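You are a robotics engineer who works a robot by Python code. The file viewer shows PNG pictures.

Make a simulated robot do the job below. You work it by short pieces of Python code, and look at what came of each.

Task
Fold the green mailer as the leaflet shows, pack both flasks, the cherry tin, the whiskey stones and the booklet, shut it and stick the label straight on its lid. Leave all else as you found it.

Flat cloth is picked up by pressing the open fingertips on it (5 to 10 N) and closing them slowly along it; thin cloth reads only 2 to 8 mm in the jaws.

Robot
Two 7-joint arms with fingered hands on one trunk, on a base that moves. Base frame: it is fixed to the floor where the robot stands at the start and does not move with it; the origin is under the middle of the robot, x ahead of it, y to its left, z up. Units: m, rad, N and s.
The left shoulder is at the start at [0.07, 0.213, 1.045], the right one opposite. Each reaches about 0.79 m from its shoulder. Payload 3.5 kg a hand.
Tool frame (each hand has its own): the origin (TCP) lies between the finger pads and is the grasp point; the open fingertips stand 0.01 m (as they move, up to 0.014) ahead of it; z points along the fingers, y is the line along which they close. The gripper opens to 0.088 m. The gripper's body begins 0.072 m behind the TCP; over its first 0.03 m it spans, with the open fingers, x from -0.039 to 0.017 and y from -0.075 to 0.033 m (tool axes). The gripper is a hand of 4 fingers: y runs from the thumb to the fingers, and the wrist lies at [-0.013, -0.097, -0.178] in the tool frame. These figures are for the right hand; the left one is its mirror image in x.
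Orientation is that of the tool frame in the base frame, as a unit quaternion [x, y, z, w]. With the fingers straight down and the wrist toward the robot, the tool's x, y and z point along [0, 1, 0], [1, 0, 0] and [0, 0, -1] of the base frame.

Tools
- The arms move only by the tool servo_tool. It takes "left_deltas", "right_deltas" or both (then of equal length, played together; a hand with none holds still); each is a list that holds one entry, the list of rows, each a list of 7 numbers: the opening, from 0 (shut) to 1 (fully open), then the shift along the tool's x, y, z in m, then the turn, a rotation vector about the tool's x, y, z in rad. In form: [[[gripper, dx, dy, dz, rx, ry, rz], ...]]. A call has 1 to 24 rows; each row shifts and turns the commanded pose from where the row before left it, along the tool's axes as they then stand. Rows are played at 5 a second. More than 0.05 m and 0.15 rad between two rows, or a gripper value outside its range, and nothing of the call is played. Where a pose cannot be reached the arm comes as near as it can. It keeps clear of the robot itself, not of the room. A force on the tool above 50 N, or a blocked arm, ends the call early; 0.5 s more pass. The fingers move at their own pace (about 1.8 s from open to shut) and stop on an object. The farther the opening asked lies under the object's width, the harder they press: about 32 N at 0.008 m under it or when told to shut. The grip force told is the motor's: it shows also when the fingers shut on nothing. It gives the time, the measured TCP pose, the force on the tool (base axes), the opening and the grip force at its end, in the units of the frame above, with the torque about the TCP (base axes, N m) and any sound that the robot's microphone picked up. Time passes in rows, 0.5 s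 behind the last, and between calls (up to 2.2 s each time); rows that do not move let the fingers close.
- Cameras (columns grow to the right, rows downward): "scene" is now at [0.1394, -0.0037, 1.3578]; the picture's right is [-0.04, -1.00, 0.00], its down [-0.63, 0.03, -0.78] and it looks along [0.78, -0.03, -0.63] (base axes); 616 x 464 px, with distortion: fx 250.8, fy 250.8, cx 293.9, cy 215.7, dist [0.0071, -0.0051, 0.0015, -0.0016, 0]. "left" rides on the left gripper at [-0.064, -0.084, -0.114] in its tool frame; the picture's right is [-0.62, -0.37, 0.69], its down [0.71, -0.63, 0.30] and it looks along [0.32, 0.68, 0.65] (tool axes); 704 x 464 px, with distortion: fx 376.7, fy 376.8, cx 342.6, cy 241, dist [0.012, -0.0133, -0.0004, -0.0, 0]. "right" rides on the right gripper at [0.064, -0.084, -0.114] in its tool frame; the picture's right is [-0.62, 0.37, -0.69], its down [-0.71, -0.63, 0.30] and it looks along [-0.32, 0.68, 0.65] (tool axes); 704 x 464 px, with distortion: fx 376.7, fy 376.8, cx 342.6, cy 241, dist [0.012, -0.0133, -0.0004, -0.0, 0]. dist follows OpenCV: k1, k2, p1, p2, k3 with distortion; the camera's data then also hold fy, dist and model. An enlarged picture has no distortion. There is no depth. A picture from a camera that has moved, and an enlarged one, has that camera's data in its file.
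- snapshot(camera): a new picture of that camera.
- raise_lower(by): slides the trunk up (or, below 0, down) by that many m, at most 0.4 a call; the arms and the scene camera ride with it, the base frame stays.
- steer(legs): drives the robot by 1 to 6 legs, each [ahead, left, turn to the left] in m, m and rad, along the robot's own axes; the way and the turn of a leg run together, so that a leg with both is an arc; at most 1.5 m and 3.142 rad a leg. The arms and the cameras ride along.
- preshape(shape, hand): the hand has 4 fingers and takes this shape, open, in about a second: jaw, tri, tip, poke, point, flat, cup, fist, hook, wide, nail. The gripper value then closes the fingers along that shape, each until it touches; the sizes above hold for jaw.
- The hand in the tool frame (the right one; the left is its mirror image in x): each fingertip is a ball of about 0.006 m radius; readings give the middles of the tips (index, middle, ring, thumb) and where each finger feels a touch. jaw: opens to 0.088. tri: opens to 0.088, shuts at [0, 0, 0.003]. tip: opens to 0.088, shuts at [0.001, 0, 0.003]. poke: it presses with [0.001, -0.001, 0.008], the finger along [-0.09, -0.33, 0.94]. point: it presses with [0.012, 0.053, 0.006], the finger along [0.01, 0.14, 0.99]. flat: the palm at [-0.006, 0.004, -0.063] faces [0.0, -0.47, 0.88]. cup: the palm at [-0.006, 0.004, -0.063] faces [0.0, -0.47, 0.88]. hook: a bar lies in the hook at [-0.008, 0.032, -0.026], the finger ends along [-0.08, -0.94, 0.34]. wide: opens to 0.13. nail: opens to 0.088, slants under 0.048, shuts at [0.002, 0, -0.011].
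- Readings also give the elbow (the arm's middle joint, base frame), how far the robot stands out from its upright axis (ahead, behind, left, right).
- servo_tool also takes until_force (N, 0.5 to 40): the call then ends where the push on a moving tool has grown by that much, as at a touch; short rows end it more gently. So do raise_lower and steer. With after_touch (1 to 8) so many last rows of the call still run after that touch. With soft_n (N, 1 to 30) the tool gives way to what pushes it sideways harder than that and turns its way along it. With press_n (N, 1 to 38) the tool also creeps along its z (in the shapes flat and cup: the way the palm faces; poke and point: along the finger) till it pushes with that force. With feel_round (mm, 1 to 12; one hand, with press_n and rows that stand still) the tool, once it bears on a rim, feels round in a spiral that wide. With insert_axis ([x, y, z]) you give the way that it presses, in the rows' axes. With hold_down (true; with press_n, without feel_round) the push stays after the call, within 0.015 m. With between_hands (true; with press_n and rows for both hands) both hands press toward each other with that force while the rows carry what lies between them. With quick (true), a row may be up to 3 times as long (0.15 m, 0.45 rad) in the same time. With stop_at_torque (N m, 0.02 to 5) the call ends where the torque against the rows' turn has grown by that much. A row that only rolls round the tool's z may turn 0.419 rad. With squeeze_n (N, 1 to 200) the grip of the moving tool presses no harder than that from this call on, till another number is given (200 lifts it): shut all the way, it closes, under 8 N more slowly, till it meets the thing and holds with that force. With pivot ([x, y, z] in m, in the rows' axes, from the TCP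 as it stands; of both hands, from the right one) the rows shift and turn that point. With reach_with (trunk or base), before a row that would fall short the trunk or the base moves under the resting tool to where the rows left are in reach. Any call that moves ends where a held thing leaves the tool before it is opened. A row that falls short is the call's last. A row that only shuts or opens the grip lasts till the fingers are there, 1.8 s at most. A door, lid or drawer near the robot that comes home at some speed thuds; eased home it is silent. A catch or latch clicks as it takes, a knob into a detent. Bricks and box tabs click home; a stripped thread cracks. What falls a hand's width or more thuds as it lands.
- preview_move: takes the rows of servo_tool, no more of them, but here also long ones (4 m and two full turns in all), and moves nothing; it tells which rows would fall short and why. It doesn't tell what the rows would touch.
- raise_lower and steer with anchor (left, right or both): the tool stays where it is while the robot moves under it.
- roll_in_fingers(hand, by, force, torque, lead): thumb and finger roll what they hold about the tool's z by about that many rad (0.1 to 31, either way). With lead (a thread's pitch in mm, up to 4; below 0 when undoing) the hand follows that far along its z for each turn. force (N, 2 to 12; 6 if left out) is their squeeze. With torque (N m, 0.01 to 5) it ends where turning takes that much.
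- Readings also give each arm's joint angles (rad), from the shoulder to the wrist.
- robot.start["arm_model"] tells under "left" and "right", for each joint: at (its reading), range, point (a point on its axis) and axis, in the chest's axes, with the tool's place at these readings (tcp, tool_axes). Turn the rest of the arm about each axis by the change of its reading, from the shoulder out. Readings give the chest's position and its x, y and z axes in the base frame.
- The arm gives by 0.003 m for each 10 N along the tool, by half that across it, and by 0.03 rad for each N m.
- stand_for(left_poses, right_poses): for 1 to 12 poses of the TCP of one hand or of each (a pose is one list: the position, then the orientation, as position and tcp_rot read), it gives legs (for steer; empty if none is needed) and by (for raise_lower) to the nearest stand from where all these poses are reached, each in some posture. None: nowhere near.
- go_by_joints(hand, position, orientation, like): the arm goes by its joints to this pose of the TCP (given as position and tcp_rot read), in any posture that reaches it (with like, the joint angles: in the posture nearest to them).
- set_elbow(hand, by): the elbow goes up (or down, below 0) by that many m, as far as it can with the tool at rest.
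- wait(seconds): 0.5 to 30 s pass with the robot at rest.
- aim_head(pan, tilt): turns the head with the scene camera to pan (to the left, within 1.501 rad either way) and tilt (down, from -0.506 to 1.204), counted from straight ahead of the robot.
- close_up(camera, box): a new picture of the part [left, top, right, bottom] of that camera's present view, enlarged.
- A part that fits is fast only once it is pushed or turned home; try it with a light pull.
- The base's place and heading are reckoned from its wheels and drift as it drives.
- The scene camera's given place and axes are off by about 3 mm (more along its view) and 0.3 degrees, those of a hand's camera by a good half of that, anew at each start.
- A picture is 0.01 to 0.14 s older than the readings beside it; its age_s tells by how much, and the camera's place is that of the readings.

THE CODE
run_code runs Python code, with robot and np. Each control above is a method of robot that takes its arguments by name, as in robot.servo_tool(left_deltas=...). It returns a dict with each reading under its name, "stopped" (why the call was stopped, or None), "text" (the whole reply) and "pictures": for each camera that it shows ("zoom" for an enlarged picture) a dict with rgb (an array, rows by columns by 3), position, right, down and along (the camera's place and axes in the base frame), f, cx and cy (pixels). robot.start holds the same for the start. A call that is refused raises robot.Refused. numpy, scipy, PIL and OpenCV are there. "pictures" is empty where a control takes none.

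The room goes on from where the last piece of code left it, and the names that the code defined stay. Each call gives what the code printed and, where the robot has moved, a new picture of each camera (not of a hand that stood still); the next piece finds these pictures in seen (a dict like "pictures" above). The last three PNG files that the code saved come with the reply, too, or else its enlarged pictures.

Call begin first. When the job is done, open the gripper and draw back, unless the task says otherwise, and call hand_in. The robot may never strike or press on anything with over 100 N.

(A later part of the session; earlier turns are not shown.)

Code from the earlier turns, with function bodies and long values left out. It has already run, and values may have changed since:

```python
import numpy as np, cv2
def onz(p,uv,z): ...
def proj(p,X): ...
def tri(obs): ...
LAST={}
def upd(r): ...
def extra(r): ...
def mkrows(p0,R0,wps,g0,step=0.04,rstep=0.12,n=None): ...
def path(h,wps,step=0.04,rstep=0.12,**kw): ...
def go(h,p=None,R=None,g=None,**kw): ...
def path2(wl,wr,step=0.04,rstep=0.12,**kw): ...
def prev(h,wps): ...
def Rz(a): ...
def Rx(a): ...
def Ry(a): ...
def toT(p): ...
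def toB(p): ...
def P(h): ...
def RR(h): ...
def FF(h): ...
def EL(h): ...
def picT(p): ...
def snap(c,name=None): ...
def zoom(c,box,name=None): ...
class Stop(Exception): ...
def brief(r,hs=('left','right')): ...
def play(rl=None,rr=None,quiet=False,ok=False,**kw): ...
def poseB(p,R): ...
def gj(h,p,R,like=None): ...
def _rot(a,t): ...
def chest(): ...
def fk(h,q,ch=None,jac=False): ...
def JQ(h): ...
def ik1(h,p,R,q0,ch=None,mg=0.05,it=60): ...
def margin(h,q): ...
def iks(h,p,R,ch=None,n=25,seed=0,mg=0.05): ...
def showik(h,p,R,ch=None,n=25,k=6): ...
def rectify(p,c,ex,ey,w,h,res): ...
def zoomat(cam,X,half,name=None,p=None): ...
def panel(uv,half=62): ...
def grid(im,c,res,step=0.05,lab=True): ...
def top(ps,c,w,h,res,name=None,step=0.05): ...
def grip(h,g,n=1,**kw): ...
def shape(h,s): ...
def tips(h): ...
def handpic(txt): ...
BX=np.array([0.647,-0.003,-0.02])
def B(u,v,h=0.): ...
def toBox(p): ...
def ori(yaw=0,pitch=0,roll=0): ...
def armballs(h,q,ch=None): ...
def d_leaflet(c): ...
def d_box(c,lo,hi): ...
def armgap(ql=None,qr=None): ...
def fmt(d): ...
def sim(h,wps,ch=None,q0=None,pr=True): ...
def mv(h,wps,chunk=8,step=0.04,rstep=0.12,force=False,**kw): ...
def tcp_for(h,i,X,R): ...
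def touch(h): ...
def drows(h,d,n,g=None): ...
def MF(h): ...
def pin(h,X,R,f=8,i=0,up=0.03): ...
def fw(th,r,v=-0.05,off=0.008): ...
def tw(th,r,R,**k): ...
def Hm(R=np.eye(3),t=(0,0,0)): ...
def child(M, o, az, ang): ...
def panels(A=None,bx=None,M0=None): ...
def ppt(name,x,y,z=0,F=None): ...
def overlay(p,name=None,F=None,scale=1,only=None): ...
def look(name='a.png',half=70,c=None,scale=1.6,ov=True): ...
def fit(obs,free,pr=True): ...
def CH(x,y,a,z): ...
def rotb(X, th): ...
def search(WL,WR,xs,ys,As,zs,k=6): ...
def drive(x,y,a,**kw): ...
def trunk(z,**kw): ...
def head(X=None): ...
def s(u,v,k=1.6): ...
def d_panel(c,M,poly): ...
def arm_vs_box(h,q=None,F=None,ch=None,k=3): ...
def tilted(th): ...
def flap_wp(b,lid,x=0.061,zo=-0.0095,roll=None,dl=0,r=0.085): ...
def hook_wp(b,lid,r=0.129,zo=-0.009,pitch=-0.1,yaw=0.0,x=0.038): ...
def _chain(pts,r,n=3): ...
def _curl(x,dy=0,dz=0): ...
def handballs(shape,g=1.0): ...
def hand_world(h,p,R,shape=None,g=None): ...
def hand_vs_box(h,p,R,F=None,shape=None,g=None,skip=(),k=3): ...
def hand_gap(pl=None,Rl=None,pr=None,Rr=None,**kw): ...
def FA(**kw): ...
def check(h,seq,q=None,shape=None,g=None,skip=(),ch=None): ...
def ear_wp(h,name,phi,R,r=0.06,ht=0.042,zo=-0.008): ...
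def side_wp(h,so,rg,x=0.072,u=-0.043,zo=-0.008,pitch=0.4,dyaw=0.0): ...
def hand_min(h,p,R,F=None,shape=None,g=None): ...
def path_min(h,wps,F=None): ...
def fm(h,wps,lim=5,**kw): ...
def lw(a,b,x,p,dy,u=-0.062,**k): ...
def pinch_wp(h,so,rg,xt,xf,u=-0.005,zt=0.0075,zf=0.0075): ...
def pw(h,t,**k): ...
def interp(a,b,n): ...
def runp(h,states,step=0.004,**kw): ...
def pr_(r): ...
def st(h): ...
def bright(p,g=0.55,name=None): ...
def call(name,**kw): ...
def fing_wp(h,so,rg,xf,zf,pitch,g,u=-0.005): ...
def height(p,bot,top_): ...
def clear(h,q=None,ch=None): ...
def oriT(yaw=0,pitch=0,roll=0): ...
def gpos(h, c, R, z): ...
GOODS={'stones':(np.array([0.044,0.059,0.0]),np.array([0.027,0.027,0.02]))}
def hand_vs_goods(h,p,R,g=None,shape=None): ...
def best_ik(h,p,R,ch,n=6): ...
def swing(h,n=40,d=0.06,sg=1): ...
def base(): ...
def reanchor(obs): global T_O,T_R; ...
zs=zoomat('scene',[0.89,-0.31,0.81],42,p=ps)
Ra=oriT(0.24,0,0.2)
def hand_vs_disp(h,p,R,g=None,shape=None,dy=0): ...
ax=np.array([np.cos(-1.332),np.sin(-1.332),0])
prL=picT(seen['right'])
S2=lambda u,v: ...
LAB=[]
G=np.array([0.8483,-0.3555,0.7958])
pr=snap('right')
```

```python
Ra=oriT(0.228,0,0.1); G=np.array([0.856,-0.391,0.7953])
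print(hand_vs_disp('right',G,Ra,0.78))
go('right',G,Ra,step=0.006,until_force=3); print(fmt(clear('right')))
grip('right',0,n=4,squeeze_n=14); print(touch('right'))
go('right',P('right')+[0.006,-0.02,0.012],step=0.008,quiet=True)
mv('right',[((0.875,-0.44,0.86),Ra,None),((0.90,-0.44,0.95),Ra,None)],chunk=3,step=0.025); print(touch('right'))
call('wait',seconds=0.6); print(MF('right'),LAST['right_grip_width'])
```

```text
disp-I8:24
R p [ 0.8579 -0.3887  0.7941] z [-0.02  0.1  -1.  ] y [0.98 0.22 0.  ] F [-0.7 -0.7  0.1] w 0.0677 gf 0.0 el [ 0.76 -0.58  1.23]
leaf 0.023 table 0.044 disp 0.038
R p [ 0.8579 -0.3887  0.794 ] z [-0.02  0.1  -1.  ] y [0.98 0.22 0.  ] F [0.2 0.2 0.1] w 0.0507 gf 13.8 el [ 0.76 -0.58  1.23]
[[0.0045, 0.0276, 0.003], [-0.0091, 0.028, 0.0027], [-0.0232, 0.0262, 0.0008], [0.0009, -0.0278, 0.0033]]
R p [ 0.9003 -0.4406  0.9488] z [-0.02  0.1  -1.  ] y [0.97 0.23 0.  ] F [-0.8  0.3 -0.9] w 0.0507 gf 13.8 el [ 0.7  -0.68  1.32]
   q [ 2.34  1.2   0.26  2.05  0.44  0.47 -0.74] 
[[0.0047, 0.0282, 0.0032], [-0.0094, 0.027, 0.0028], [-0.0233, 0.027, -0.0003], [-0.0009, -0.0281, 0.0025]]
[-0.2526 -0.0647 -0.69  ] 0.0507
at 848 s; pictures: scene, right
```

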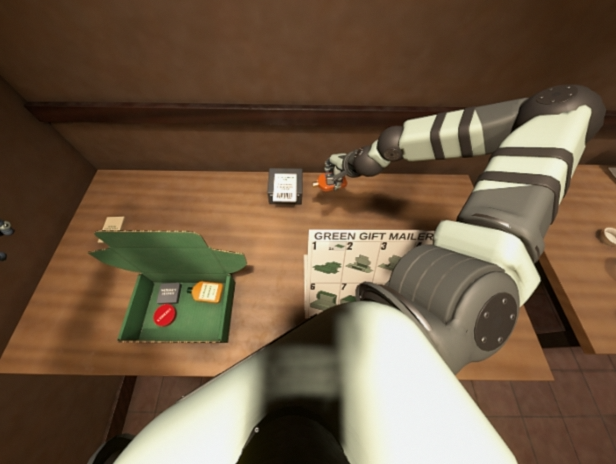

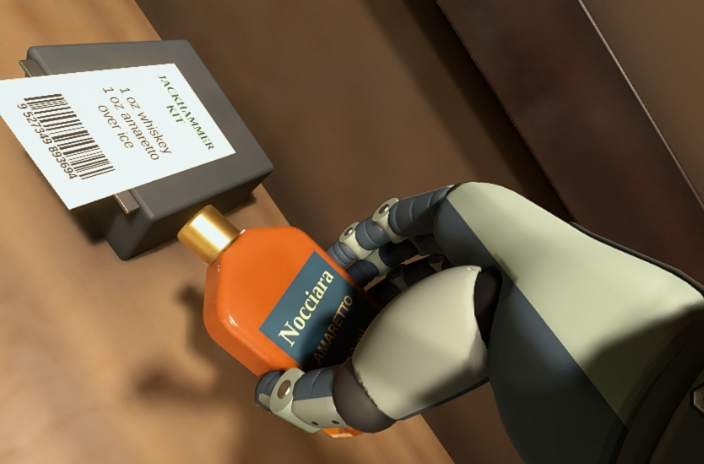

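```python
w=[((0.91,-0.40,1.08),oriT(0.35,0.1,0.1),None),((0.88,-0.30,1.2),oriT(0.5,0.3,0.1),None)]
mv('right',w,chunk=4,step=0.035); print(touch('right'))
drive(0.02,-0.33,0.0); trunk(1.16); drive(0.02,-0.03,0.0); brief(LAST); print(touch('right'))
head(); z=look('a.png',half=50)
```

```text
R p [ 0.8784 -0.2969  1.2016] z [ 0.21  0.22 -0.95] y [0.85 0.43 0.29] F [ 0.2 -0.7 -1.3] w 0.0498 gf 14.1 el [ 0.67 -0.63  1.44]
   q [ 2.77  0.9   0.63  2.24  0.8   0.27 -0.36] 
[[0.0038, 0.0276, 0.0029], [-0.0081, 0.028, 0.0028], [-0.0233, 0.0276, 0.0004], [-0.0004, -0.0285, 0.0036]]
base [ 0.0216 -0.3346  0.007 ] None []
chest [ 0.0231 -0.3346  1.1614] None
base [ 0.0193 -0.0281  0.007 ] None []
L p [0.4833 0.2554 1.0893] z [ 0.23 -0.1  -0.97] y [ 0.89 -0.37  0.25] F [-0.4  0.4  0.4] w 0.0255 gf 0.0 el [0.2  0.21 1.43]
R p [ 0.5274 -0.26    1.1003] z [ 0.29  0.11 -0.95] y [ 0.96 -0.01  0.29] F [-0.1  0.1 -1.7] w 0.0489 gf 13.9 el [ 0.18 -0.46  1.34]
[[0.0048, 0.0281, 0.0027], [-0.0091, 0.0278, 0.0035], [-0.023, 0.027, 0.0015], [0.0006, -0.0282, 0.0027]]
at 861 s; pictures: scene, right, left, a.png
```

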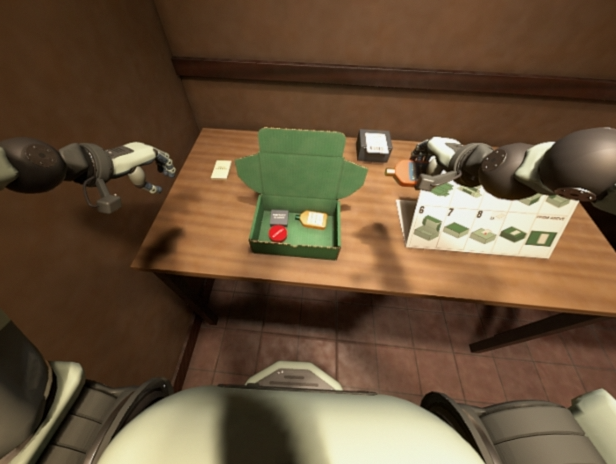

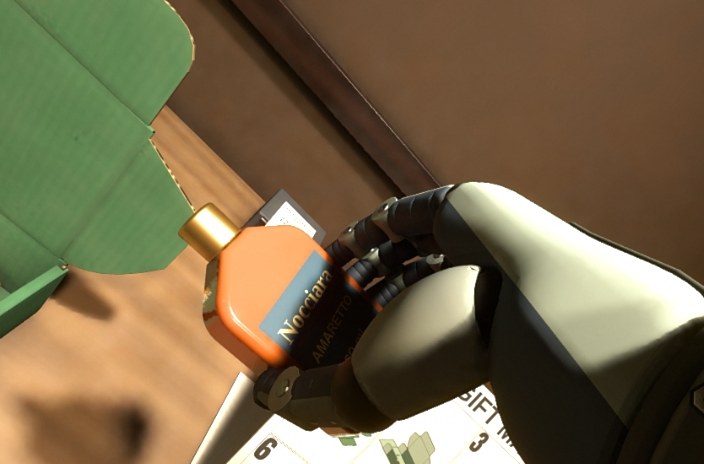

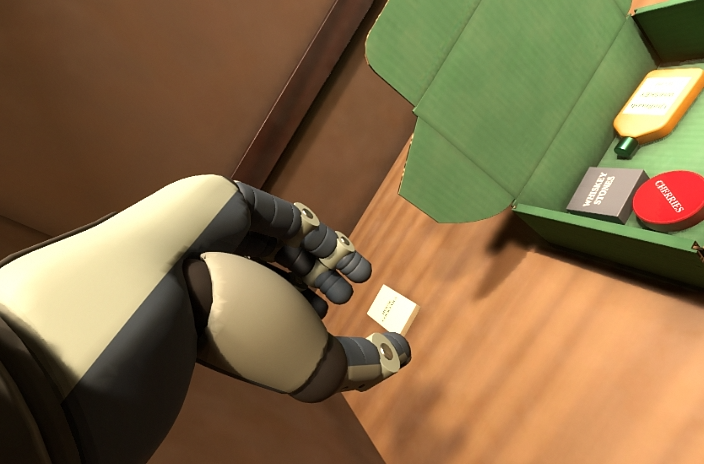

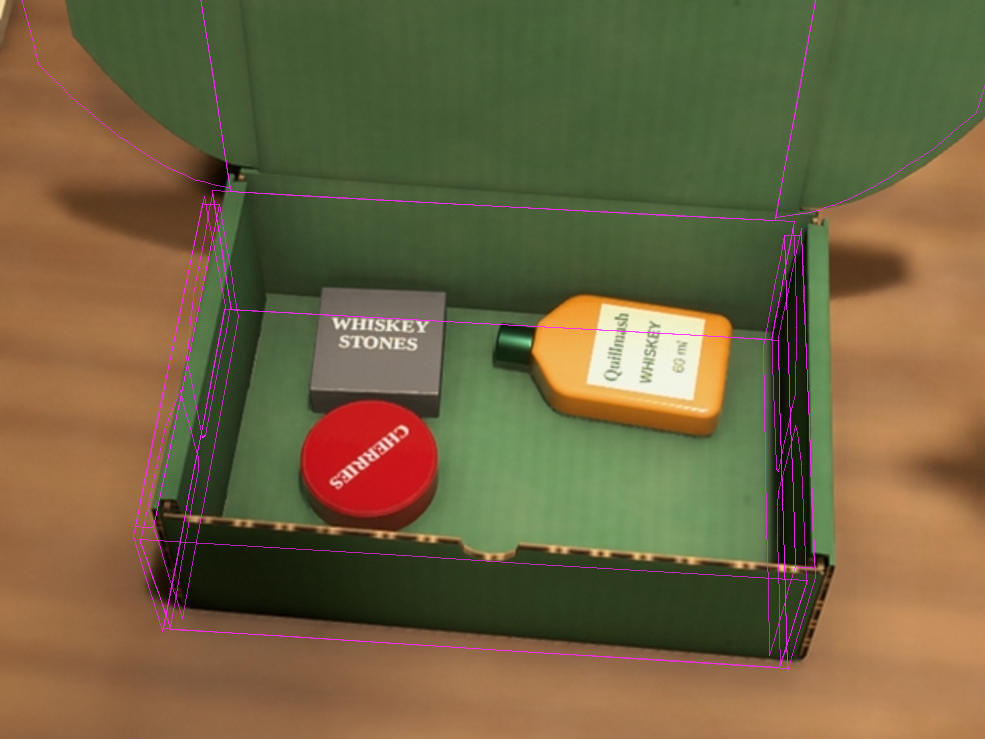

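```python
reanchor([(z,s(181,607),'base',(-.0805,.125)),(z,s(806,658),'base',(-.0805,-.125)),(z,s(259,171),'b',(.078,.114)),(z,s(801,211),'b',(.078,-.114))])
z=look('a.png',half=50)
R=ori(-0.05,0,0.1); pp=B(-0.026,-0.046,0.014)
print(hand_vs_box('right',pp,R,g=0.66),hand_vs_goods('right',pp,R,0.66),hand_vs_goods('right',pp,R,0.58))
w=[((0.50,-0.20,1.0),ori(0.0,0.1,0.1),None),(B(-0.024,-0.05,0.14),R,None),(B(-0.026,-0.047,0.045),R,None)]
sim('right',w); fm('right',w); print(touch('right'),toBox(P('right')))
pr=snap('right'); top(pr,B(0.0,-0.02,0.019),0.24,0.18,0.0003,'b.png',step=0.02)
```

```text
BX [ 0.567  -0.012  -0.0436] {} res mm [1.6 1.  1.2 0.7]
drift [ 0.008  -0.0086 -0.0236] base [ 0.0119 -0.0321  0.0306]
base-Itip:6 f-T5:13 rr-P10:28 whis-M6:-5 whis-M6:-4
right sim err 0.000 mg 0.23 table 0.078 q [1.9  0.02 0.72 1.74 0.74 0.45 0.24] el [ 0.37 -0.22  1.24]
R p [ 0.5335 -0.048   0.8285] z [ 0.01  0.09 -1.  ] y [ 1.   -0.07  0.  ] F [-0.3  0.6 -0.5] w 0.0491 gf 13.9 el [ 0.37 -0.22  1.24]
   q [1.9  0.02 0.73 1.74 0.75 0.46 0.24] table 0.080
   min f-T2:30 I8/C:226
[[0.0046, 0.0278, 0.0029], [-0.0086, 0.0283, 0.0032], [-0.0233, 0.0268, 0.0006], [0.0002, -0.0284, 0.0024]] [-0.0246 -0.045   0.0455]
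at 865 s; pictures: scene, right, a.png, b.png
```

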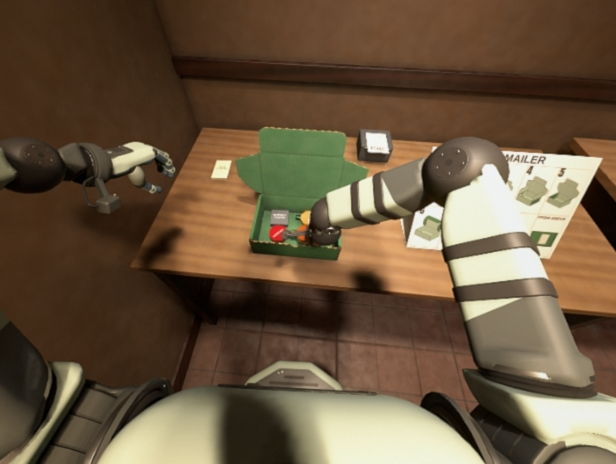

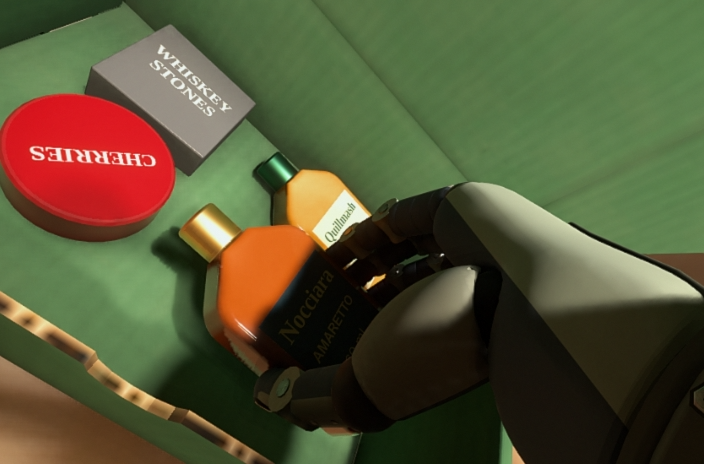

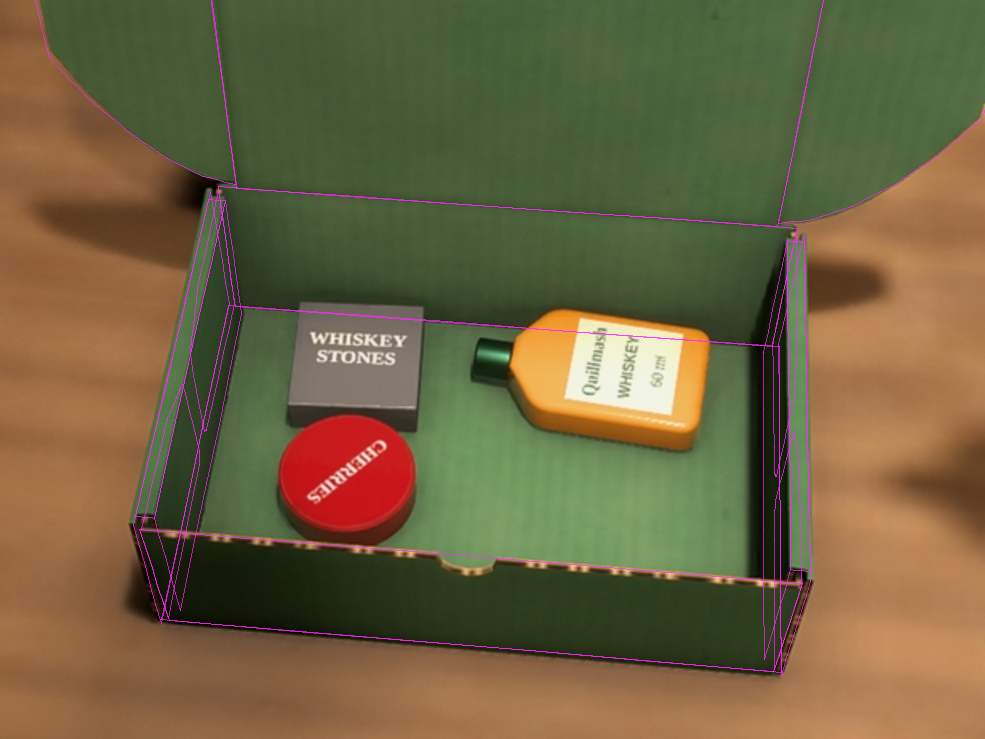

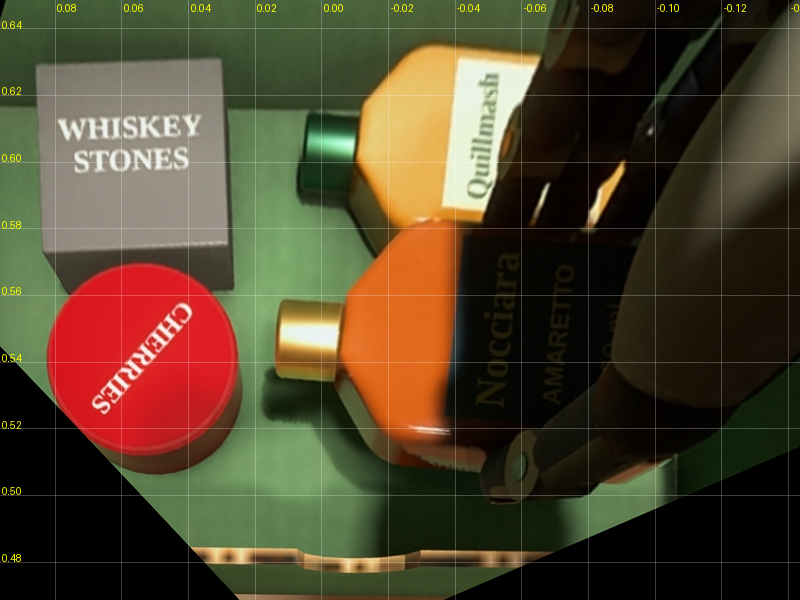

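```python
go('right',B(-0.031,-0.047,0.03),R,step=0.008,until_force=2.5,quiet=True)
go('right',B(-0.031,-0.047,0.009),R,step=0.004,until_force=2.5); print(toBox(P('right')),touch('right'))
if toBox(P('right'))[2]<0.018:
    grip('right',0.66,n=3); print(touch('right'))
    go('right',P('right')+[0.001,0,0.03],step=0.008,until_force=3,quiet=True)
    fm('right',[(B(-0.02,-0.047,0.13),R,None)])
    pr=snap('right'); top(pr,B(0.0,-0.02,0.019),0.24,0.18,0.0003,'a.png',step=0.02)
```

```text
R p [ 0.5265 -0.0516  0.7998] z [ 0.01  0.1  -0.99] y [ 1.   -0.07  0.  ] F [ 0.1  0.2 -0.2] w 0.0491 gf 13.8 el [ 0.38 -0.22  1.21]
  !! stopped in row 6 (right hand): the force on the tool changed by as much as was asked; the commanded pose now lies on the row's line, as far along as the tool got []
[-0.0316 -0.0488  0.0168] [[0.0055, 0.0284, 0.0027], [-0.0085, 0.0282, 0.0034], [-0.0228, 0.0275, 0.0002], [-0.0007, -0.0286, 0.0026]]
R p [ 0.5266 -0.0513  0.7986] z [ 0.01  0.1  -0.99] y [ 1.   -0.07  0.  ] F [ 0.4 -0.6 -0.5] w 0.058 gf 0.0 el [ 0.38 -0.22  1.21]
None
R p [ 0.5387 -0.0498  0.9126] z [-0.   0.1 -1. ] y [ 1.   -0.07 -0.01] F [-0.4  0.2  0.6] w 0.0579 gf 0.0 el [ 0.35 -0.24  1.3 ]
   q [2.12 0.08 0.8  1.83 0.81 0.28 0.24] 
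   min f-T6:13 I8/C:226
at 872 s; pictures: scene, right, a.png
```

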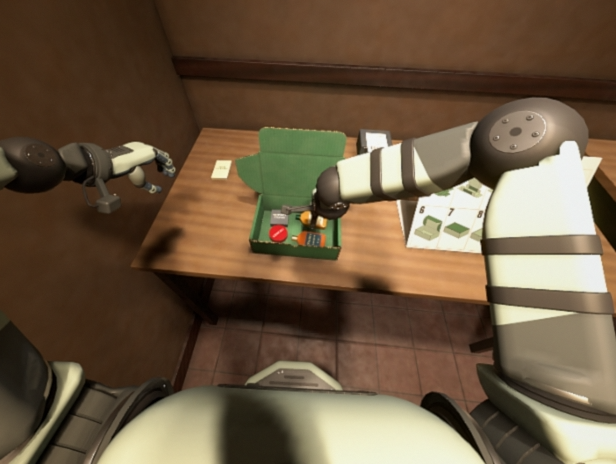

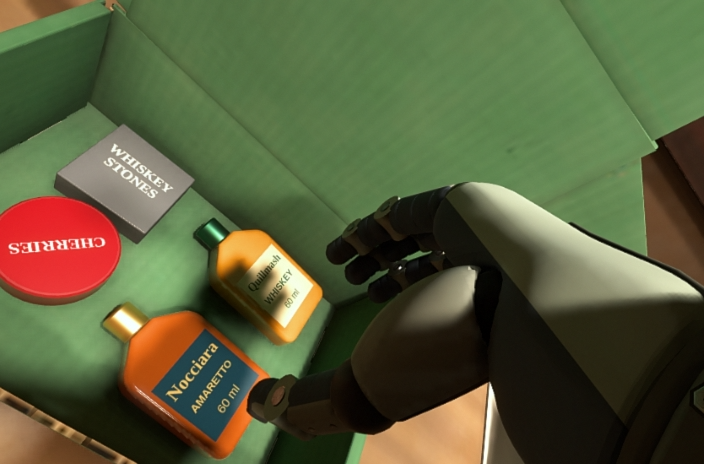

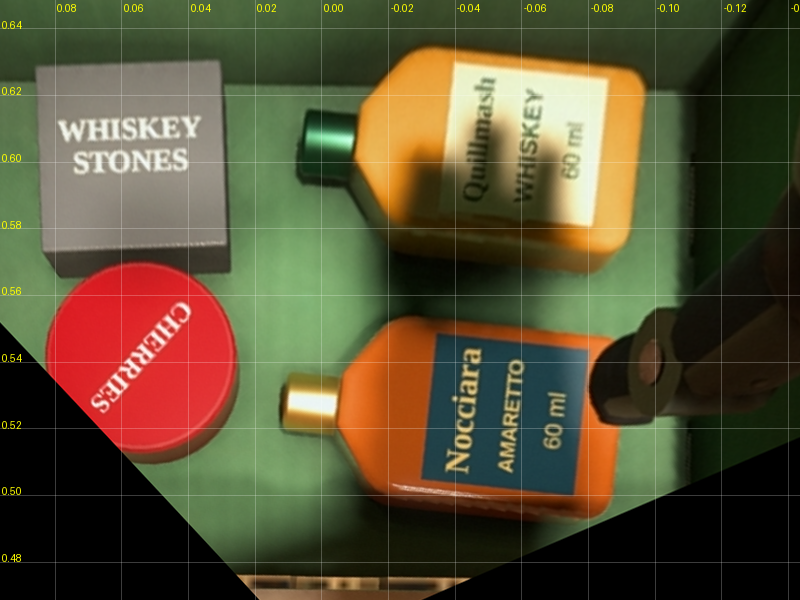

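```python
R0=ori(-0.05,0,0.0)
grip('right',0.12,n=2,squeeze_n=200)
fm('right',[(B(-0.036,-0.04,0.045),R0,None)],lim=3)
go('right',B(-0.036,-0.04,0.02),R0,step=0.004,until_force=2.0); print(toBox(P('right')),touch('right'))
r=play(rr=drows('right',Rz(BX[2])@np.array([0.024,0,0]),8),press_n=4); print(toBox(P('right')),touch('right'))
go('right',P('right')+[0,0,0.08],step=0.02,quiet=True)
pr=snap('right'); top(pr,B(0.0,-0.02,0.019),0.24,0.18,0.0003,'a.png',step=0.02)
```

```text
R p [ 0.5377 -0.0507  0.9122] z [-0.    0.1  -0.99] y [ 1.   -0.07 -0.01] F [-0.   0.2 -0.7] w 0.0101 gf 0.0 el [ 0.35 -0.24  1.3 ]
R p [ 0.523  -0.0417  0.8298] z [ 0. -0. -1.] y [ 1.   -0.07  0.  ] F [-0.7  0.1 -0.2] w 0.0093 gf 0.1 el [ 0.37 -0.19  1.24]
   q [ 1.91 -0.08  0.74  1.71  0.87  0.39  0.3 ] 
   min f-T3:18 Itip/C:227
R p [ 0.5221 -0.0426  0.8128] z [ 0.  0. -1.] y [ 1.   -0.07  0.  ] F [-0.5  0.3  0.1] w 0.0093 gf 0.1 el [ 0.37 -0.19  1.23]
  !! stopped in row 6 (right hand): the force on the tool changed by as much as was asked; the commanded pose now lies on the row's line, as far along as the tool got []
[-0.0361 -0.0399  0.0298] None
R p [ 0.5451 -0.045   0.8128] z [ 0.  0. -1.] y [ 1.   -0.07  0.  ] F [-1.4  0.3  4.7] w 0.0125 gf 0.8 el [ 0.38 -0.19  1.22]
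[-0.0131 -0.0419  0.0298] [None, [-0.0066, 0.0087, 0.0101], None, [0.0029, -0.0151, 0.0099]]
at 879 s; pictures: scene, right, a.png
```

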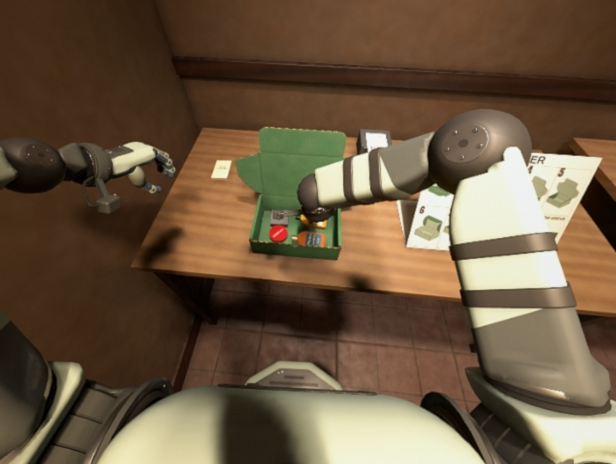

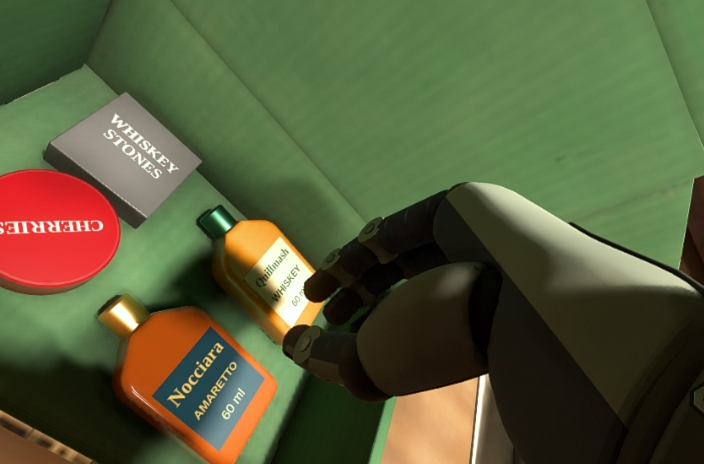

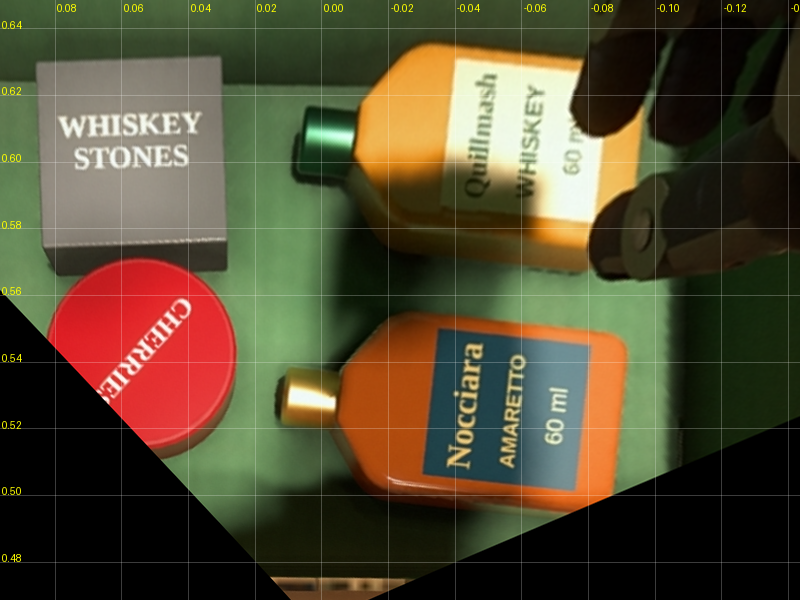

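```python
GOODS['amar']=(np.array([-0.0335,-0.037,0.0]),np.array([0.0275,0.052,0.019]))
fm('right',[(B(-0.03,-0.05,0.14),ori(0.7,0,0.1),None)])
shape('right','tip'); grip('right',0.32,n=2); print(np.array(LAST['right_fingertips']))
Rp=ori(np.pi/2-0.05,0,0.22)
for h_ in (0.05,0.03,0.02,0.013):
    p=B(-0.069,-0.047,h_); print(h_,hand_vs_box('right',p,Rp),hand_vs_goods('right',p,Rp))
w=[(B(-0.055,-0.047,0.12),Rp,None),(B(-0.068,-0.047,0.05),Rp,None)]
sim('right',w); fm('right',w,lim=1)
z=look('a.png',half=45,ov=True)
```

```text
R p [ 0.5286 -0.0532  0.9217] z [-0.06  0.08 -1.  ] y [0.78 0.63 0.  ] F [-0.2 -0.5 -0.7] w 0.0113 gf 0.1 el [ 0.34 -0.31  1.3 ]
   q [ 2.14  0.33  0.66  1.85  0.25  0.07 -0.71] 
   min ir-Rtip:57 Itip/C:221
R p [ 0.5287 -0.0531  0.9217] z [-0.06  0.08 -1.  ] y [0.78 0.63 0.  ] F [ 0.5  0.2 -0.9] w 0.0275 gf 0.0 el [ 0.34 -0.31  1.3 ]
[[ 0.0002  0.0183  0.0035]
 [-0.0059 -0.0029 -0.0389]
 [-0.0208 -0.006  -0.0472]
 [ 0.0003 -0.0201  0.0012]]
0.05 f-I8:2 rr-T4:35 ir-T3:35 amar-Ttip:24
0.03 f-I8:1 base-Itip:21 ir-T2:31 amar-Ttip:7
0.02 f-I8:1 base-Itip:11 ir-W0:28 amar-T8:2
0.013 f-I8:0 base-Itip:4 ir-W0:21 amar-T7:1
right sim err 0.000 mg 0.65  q [ 1.83  0.25  0.56  1.44 -0.07 -0.6  -1.39] el [ 0.38 -0.29  1.21]
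R p [ 0.4932 -0.0501  0.8345] z [-0.22  0.02 -0.97] y [0.07 1.   0.  ] F [0.4 0.5 0. ] w 0.0286 gf 0.0 el [ 0.38 -0.29  1.21]
   q [ 1.84  0.24  0.54  1.44 -0.1  -0.6  -1.36] 
   min f-I8:3 Itip/I0:292
at 888 s; pictures: scene, right, a.png
```

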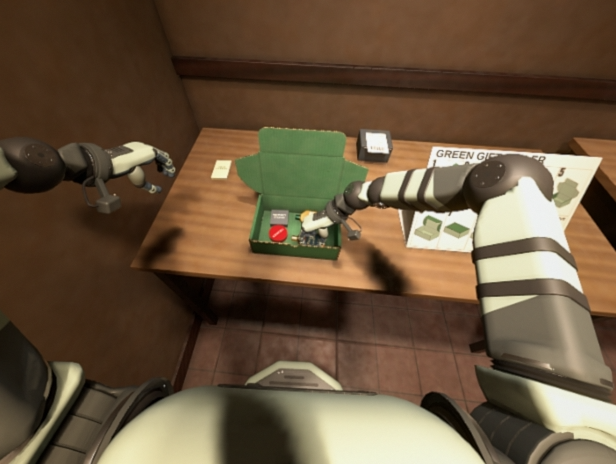

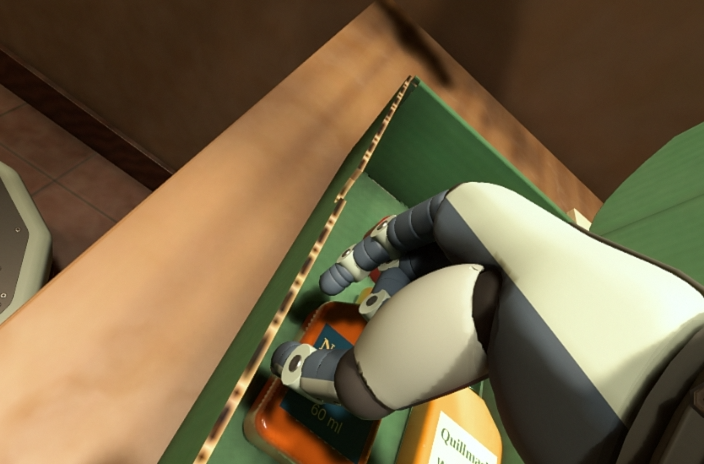

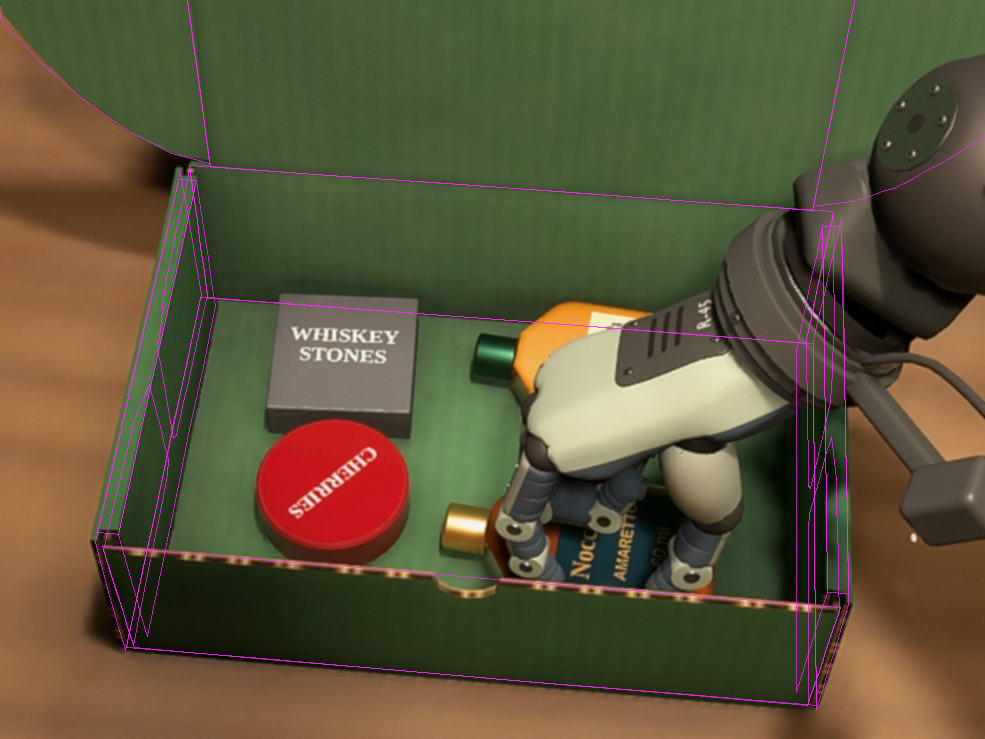

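```python
go('right',B(-0.0695,-0.047,0.032),Rp,step=0.006,until_force=2.5,quiet=True); print(toBox(P('right')))
go('right',B(-0.0695,-0.047,0.0145),Rp,step=0.004,until_force=2.5); print(toBox(P('right')),touch('right'))
if toBox(P('right'))[2]<0.021:
    go('right',B(-0.041,-0.047,0.0145),Rp,step=0.004,until_force=2.2); print(toBox(P('right')),touch('right'))
    go('right',P('right')+[-0.007,0,0.002],step=0.007,quiet=True)
    fm('right',[(B(-0.04,-0.05,0.12),Rp,None),((0.49,-0.22,1.0),ori(0.5,0.1),None)],lim=1)
    z=look('a.png',half=45,ov=False); top(z,[0.56,0.0,0.802],0.32,0.24,0.0004,'b.png',step=0.02)
```

```text
[-0.0698 -0.0464  0.0314]
R p [ 0.4862 -0.0488  0.7978] z [-0.22  0.01 -0.97] y [ 0.06  1.   -0.01] F [ 0.1  0.  -0.3] w 0.0286 gf 0.0 el [ 0.38 -0.28  1.19]
[-0.0719 -0.0468  0.0148] None
R p [ 0.5159 -0.0498  0.7966] z [-0.22  0.01 -0.98] y [ 0.07  1.   -0.  ] F [-0.4 -0.1  0.2] w 0.0299 gf 0.1 el [ 0.38 -0.27  1.17]
[-0.0422 -0.0472  0.0136] [[-0.0044, 0.0269, -0.0155], None, None, [-0.0051, -0.0247, -0.0069]]
R p [ 0.4885 -0.2225  0.9996] z [ 0.09  0.05 -0.99] y [0.88 0.46 0.1 ] F [0.1 0.1 0.5] w 0.029 gf 0.0 el [ 0.21 -0.44  1.34]
   q [ 2.67  0.79  0.32  2.24  0.34  0.14 -0.84] 
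   min base-Itip:19 Itip/I0:297
at 897 s; pictures: scene, right, a.png, b.png
```

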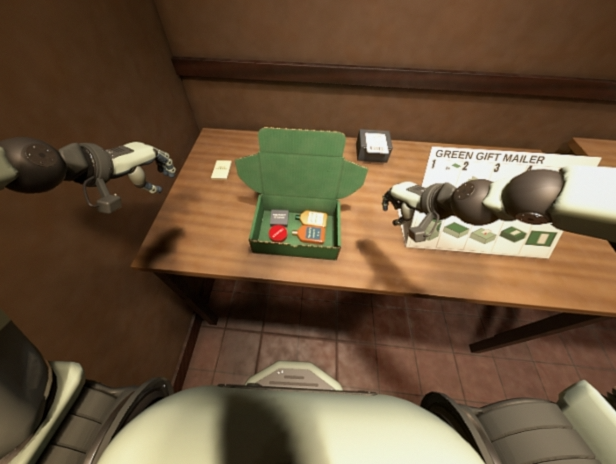

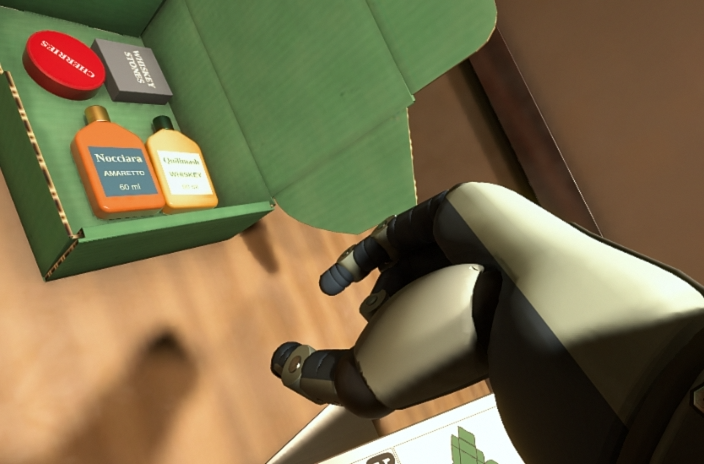

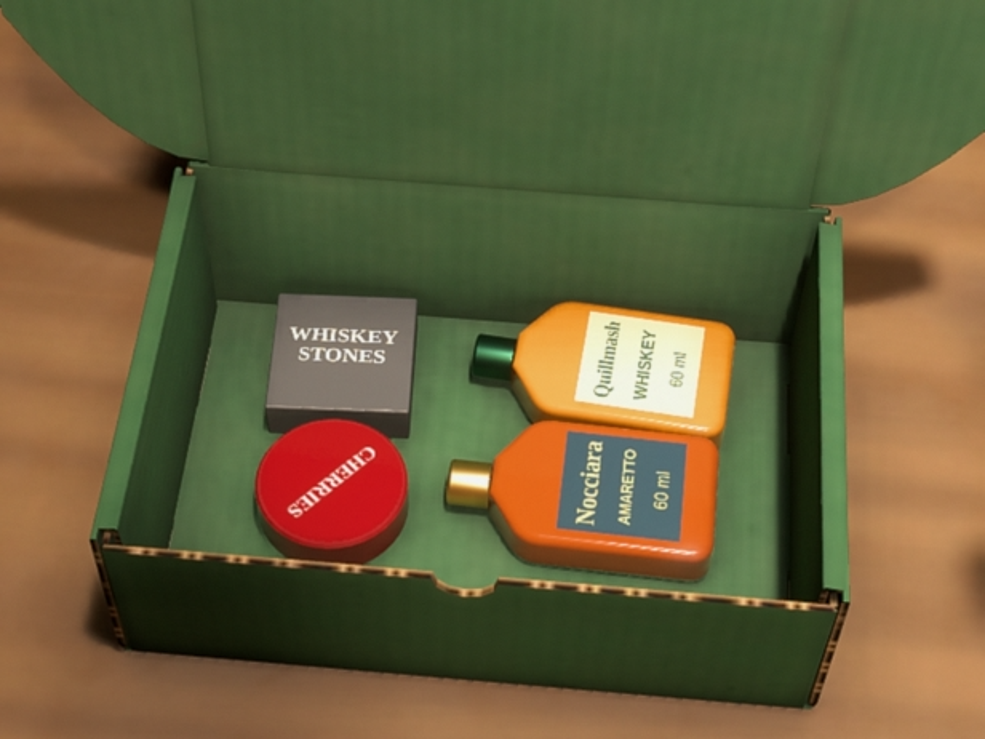

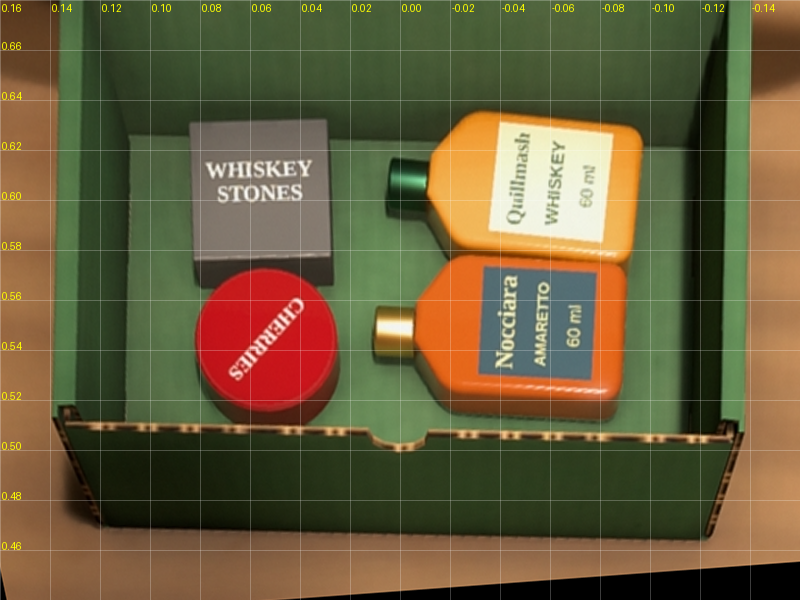

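```python
GOODS['amar']=(np.array([-0.009,-0.037,0.0]),np.array([0.0275,0.052,0.019]))
fm('right',[((0.50,-0.26,1.2),oriT(0.3,0.5),None)])
Rb=oriT(-np.pi/2+0.03)
for bx,by in [(0.18,-0.03),(0.22,-0.03),(0.22,0.0),(0.25,-0.03)]:
    ch=CH(bx,by,0,1.16)
    q,e=ik1('left',np.array([0.8175,0.30,0.791]),Rb,np.array([2.04,0.16,0.16,1.5,-0.49,-0.49,-1.33]),ch,0.02)
    print(bx,by,'e%.0f mg%.2f'%(e*1000,margin('left',q)),q.round(2),'el',fk('left',q,ch)[2][3].round(2),fmt(clear('left',q,ch)),arm_vs_box('left',q,ch=ch,k=1))
print(P('left'),JQ('left').round(2),EL('left'))
```

```text
R p [ 0.5025 -0.26    1.2   ] z [ 0.45  0.15 -0.88] y [0.84 0.26 0.48] F [-0.4  0.   0.6] w 0.029 gf 0.1 el [ 0.14 -0.5   1.29]
   q [ 2.98  1.17  0.76  2.23  0.86  0.09 -0.76] 
   min dr-I6:136 C/C:425
0.18 -0.03 e57 mg0.04 [ 1.25  0.37  0.74  0.07 -0.01 -1.45 -2.  ] el [0.51 0.27 1.05] wall 0.070 table 0.047 dl:0.096(b7)
0.22 -0.03 e22 mg0.02 [ 1.24  0.38  0.73  0.05 -0.01 -1.48 -2.03] el [0.55 0.28 1.05] wall 0.061 table 0.043 dl:0.085(b6)
0.22 0.0 e8 mg0.06 [ 1.26  0.35  0.71  0.1  -0.   -1.43 -2.  ] el [0.55 0.3  1.05] wall 0.058 table 0.043 dl:0.098(b6)
0.25 -0.03 e0 mg0.30 [ 1.33  0.52  0.57  0.34 -0.47 -1.32 -1.65] el [0.57 0.32 1.07] wall 0.053 table 0.041 dl:0.115(b4)
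[0.4692 0.2638 1.0892] [ 2.81  0.03 -0.73  2.18 -0.95 -0.04 -0.69] [0.1883 0.2136 1.4306]
at 899 s; pictures: scene, right
```

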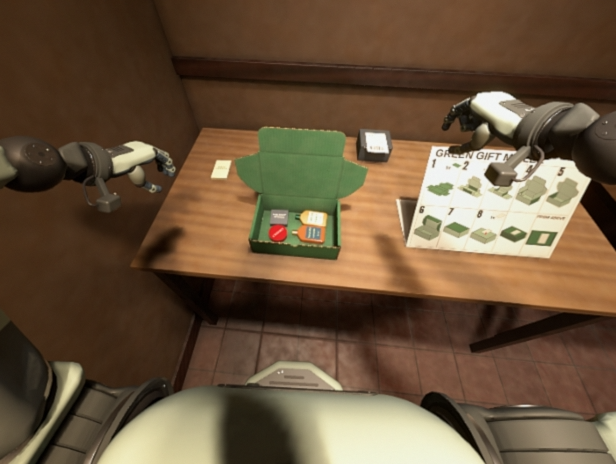

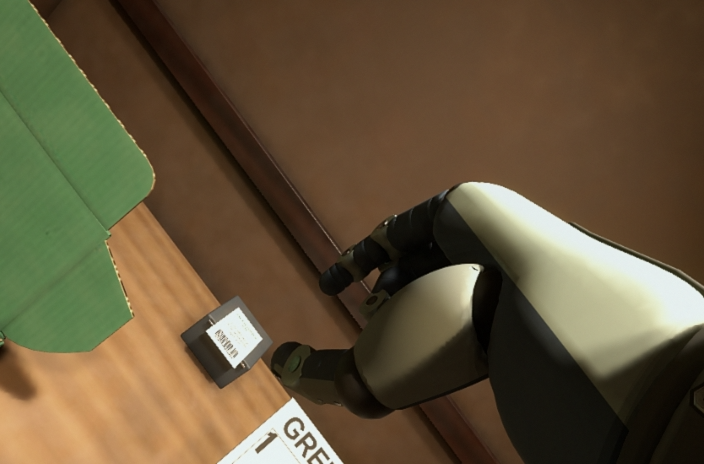

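```python
fm('left',[((0.51,0.29,1.02),oriT(-0.5,0.05),0.85)],squeeze_n=12)
for x in (0.1,0.15,0.2,0.29):
    c=CH(x,-0.025,0.0,1.16); print(x,fmt(clear('left',None,c)),arm_vs_box('left',ch=c,k=1),'|',fmt(clear('right',None,c)),arm_vs_box('right',ch=c,k=1))
drive(0.29,-0.025,0.0); brief(LAST); head([0.8,0.25,0.8])
w=[((0.81,0.29,0.93),oriT(-1.1,0.0),None),((0.8175,0.295,0.85),Rb,None)]
sim('left',w+[((0.8175,0.30,0.791),Rb,None)]); print(prev('left',w))
```

```text
L p [0.5084 0.2918 1.018 ] z [ 0.04 -0.02 -1.  ] y [ 0.88 -0.47  0.05] F [ 0.5  0.3 -0.5] w 0.077 gf 0.1 el [0.26 0.24 1.39]
   q [ 2.52  0.12 -0.65  1.86 -0.89 -0.17 -0.67] 
   min dl-M6:135 C/C:457
0.1  dl:0.116(b15) |  tuck:0.232(b15)
0.15  dl:0.115(b15) |  tuck:0.221(b15)
0.2  dl:0.131(b15) |  tuck:0.220(b15)
0.29  dl:0.158(b16) |  tuck:0.204(b16)
base [ 0.2889 -0.0267 -0.0044] None []
L p [0.7981 0.2795 1.0181] z [ 0.04 -0.02 -1.  ] y [ 0.86 -0.51  0.05] F [ 0.3 -0.6 -0.6] w 0.077 gf 0.2 el [0.55 0.24 1.38]
R p [ 0.7701 -0.2708  1.2009] z [ 0.46  0.13 -0.88] y [0.85 0.23 0.48] F [ 0.2 -0.6  0.2] w 0.029 gf 0.1 el [ 0.4  -0.51  1.29]
left sim err 0.000 mg 0.23 wall 0.013 table 0.043 q [ 1.48  0.55  0.02  0.59 -1.13 -0.92 -1.16] el [0.61 0.34 1.11]
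every row is in reach
left fingertips at the last pose, as now bent (base frame): [[1.206, -0.092, 0.847], [1.22, -0.094, 0.847], [1.234, -0.097, 0.851], [1.226, -0.006, 0.848]]
at 905 s; pictures: scene, right, left
```

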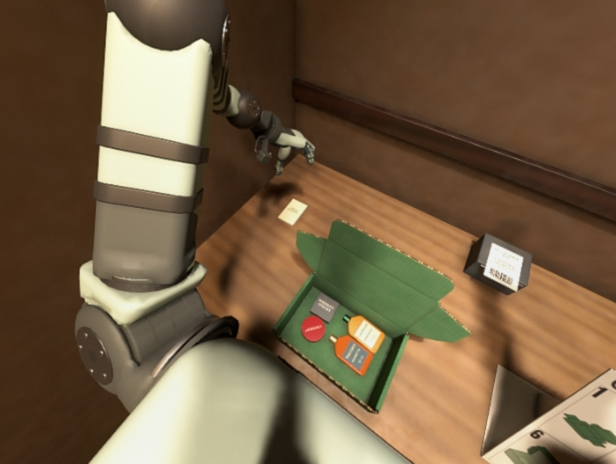

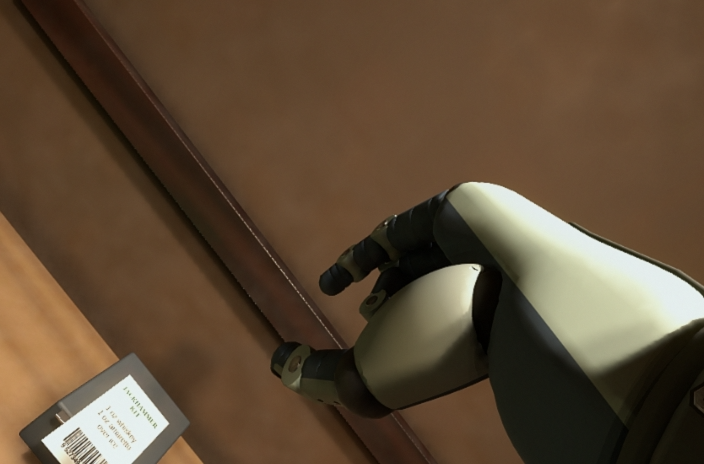

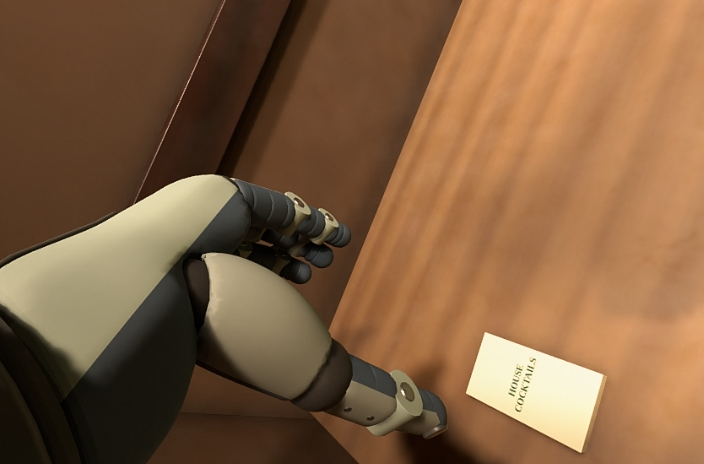

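```python
top(picT(seen['left']),[0.82,0.30,0.790],0.14,0.14,0.0002,'a.png',step=0.01)
for w in ([((0.81,0.28,0.84),oriT(-0.5,0.0),None),((0.8175,0.295,0.83),Rb,None),((0.8175,0.30,0.791),Rb,None)],
          [((0.83,0.28,0.84),oriT(-0.5,0.0),None),((0.83,0.295,0.83),Rb,None),((0.8175,0.30,0.791),Rb,None)],
          [((0.81,0.28,0.82),oriT(-0.3,0.0),None),((0.8175,0.295,0.82),Rb,None),((0.8175,0.30,0.791),Rb,None)]):
    sim('left',w[:1]); sim('left',w[:2]); sim('left',w)
```

```text
left sim err 0.000 mg 0.53  q [ 2.04  0.22 -0.47  1.69 -0.79  0.13 -0.73] el [0.62 0.26 1.27]
left sim err 0.000 mg 0.17 wall 0.012 q [ 1.61  0.5  -0.21  0.67 -1.3  -0.79 -1.02] el [0.62 0.33 1.14]
left sim err 0.000 mg 0.17 wall 0.012 table 0.043 q [ 1.44  0.55  0.03  0.53 -1.19 -0.92 -1.1 ] el [0.61 0.34 1.1 ]
left sim err 0.000 mg 0.54  q [ 2.02  0.22 -0.45  1.6  -0.77  0.09 -0.68] el [0.63 0.26 1.26]
left sim err 0.000 mg 0.23 wall 0.014 q [ 1.52  0.54  0.02  0.53 -1.24 -0.97 -1.01] el [0.61 0.34 1.12]
left sim err 0.000 mg 0.23 wall 0.011 table 0.043 q [ 1.42  0.55  0.04  0.5  -1.2  -0.93 -1.08] el [0.6  0.34 1.09]
left sim err 0.000 mg 0.53 table 0.072 q [ 2.01  0.18 -0.43  1.75 -0.66  0.29 -0.55] el [0.63 0.25 1.26]
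left sim err 0.000 mg 0.15 wall 0.010 table 0.072 q [ 1.55  0.51 -0.17  0.59 -1.32 -0.8  -0.99] el [0.61 0.33 1.13]
left sim err 0.000 mg 0.15 wall 0.010 table 0.043 q [ 1.42  0.55  0.03  0.5  -1.2  -0.93 -1.08] el [0.6  0.34 1.09]
at 905 s; pictures: a.png
```

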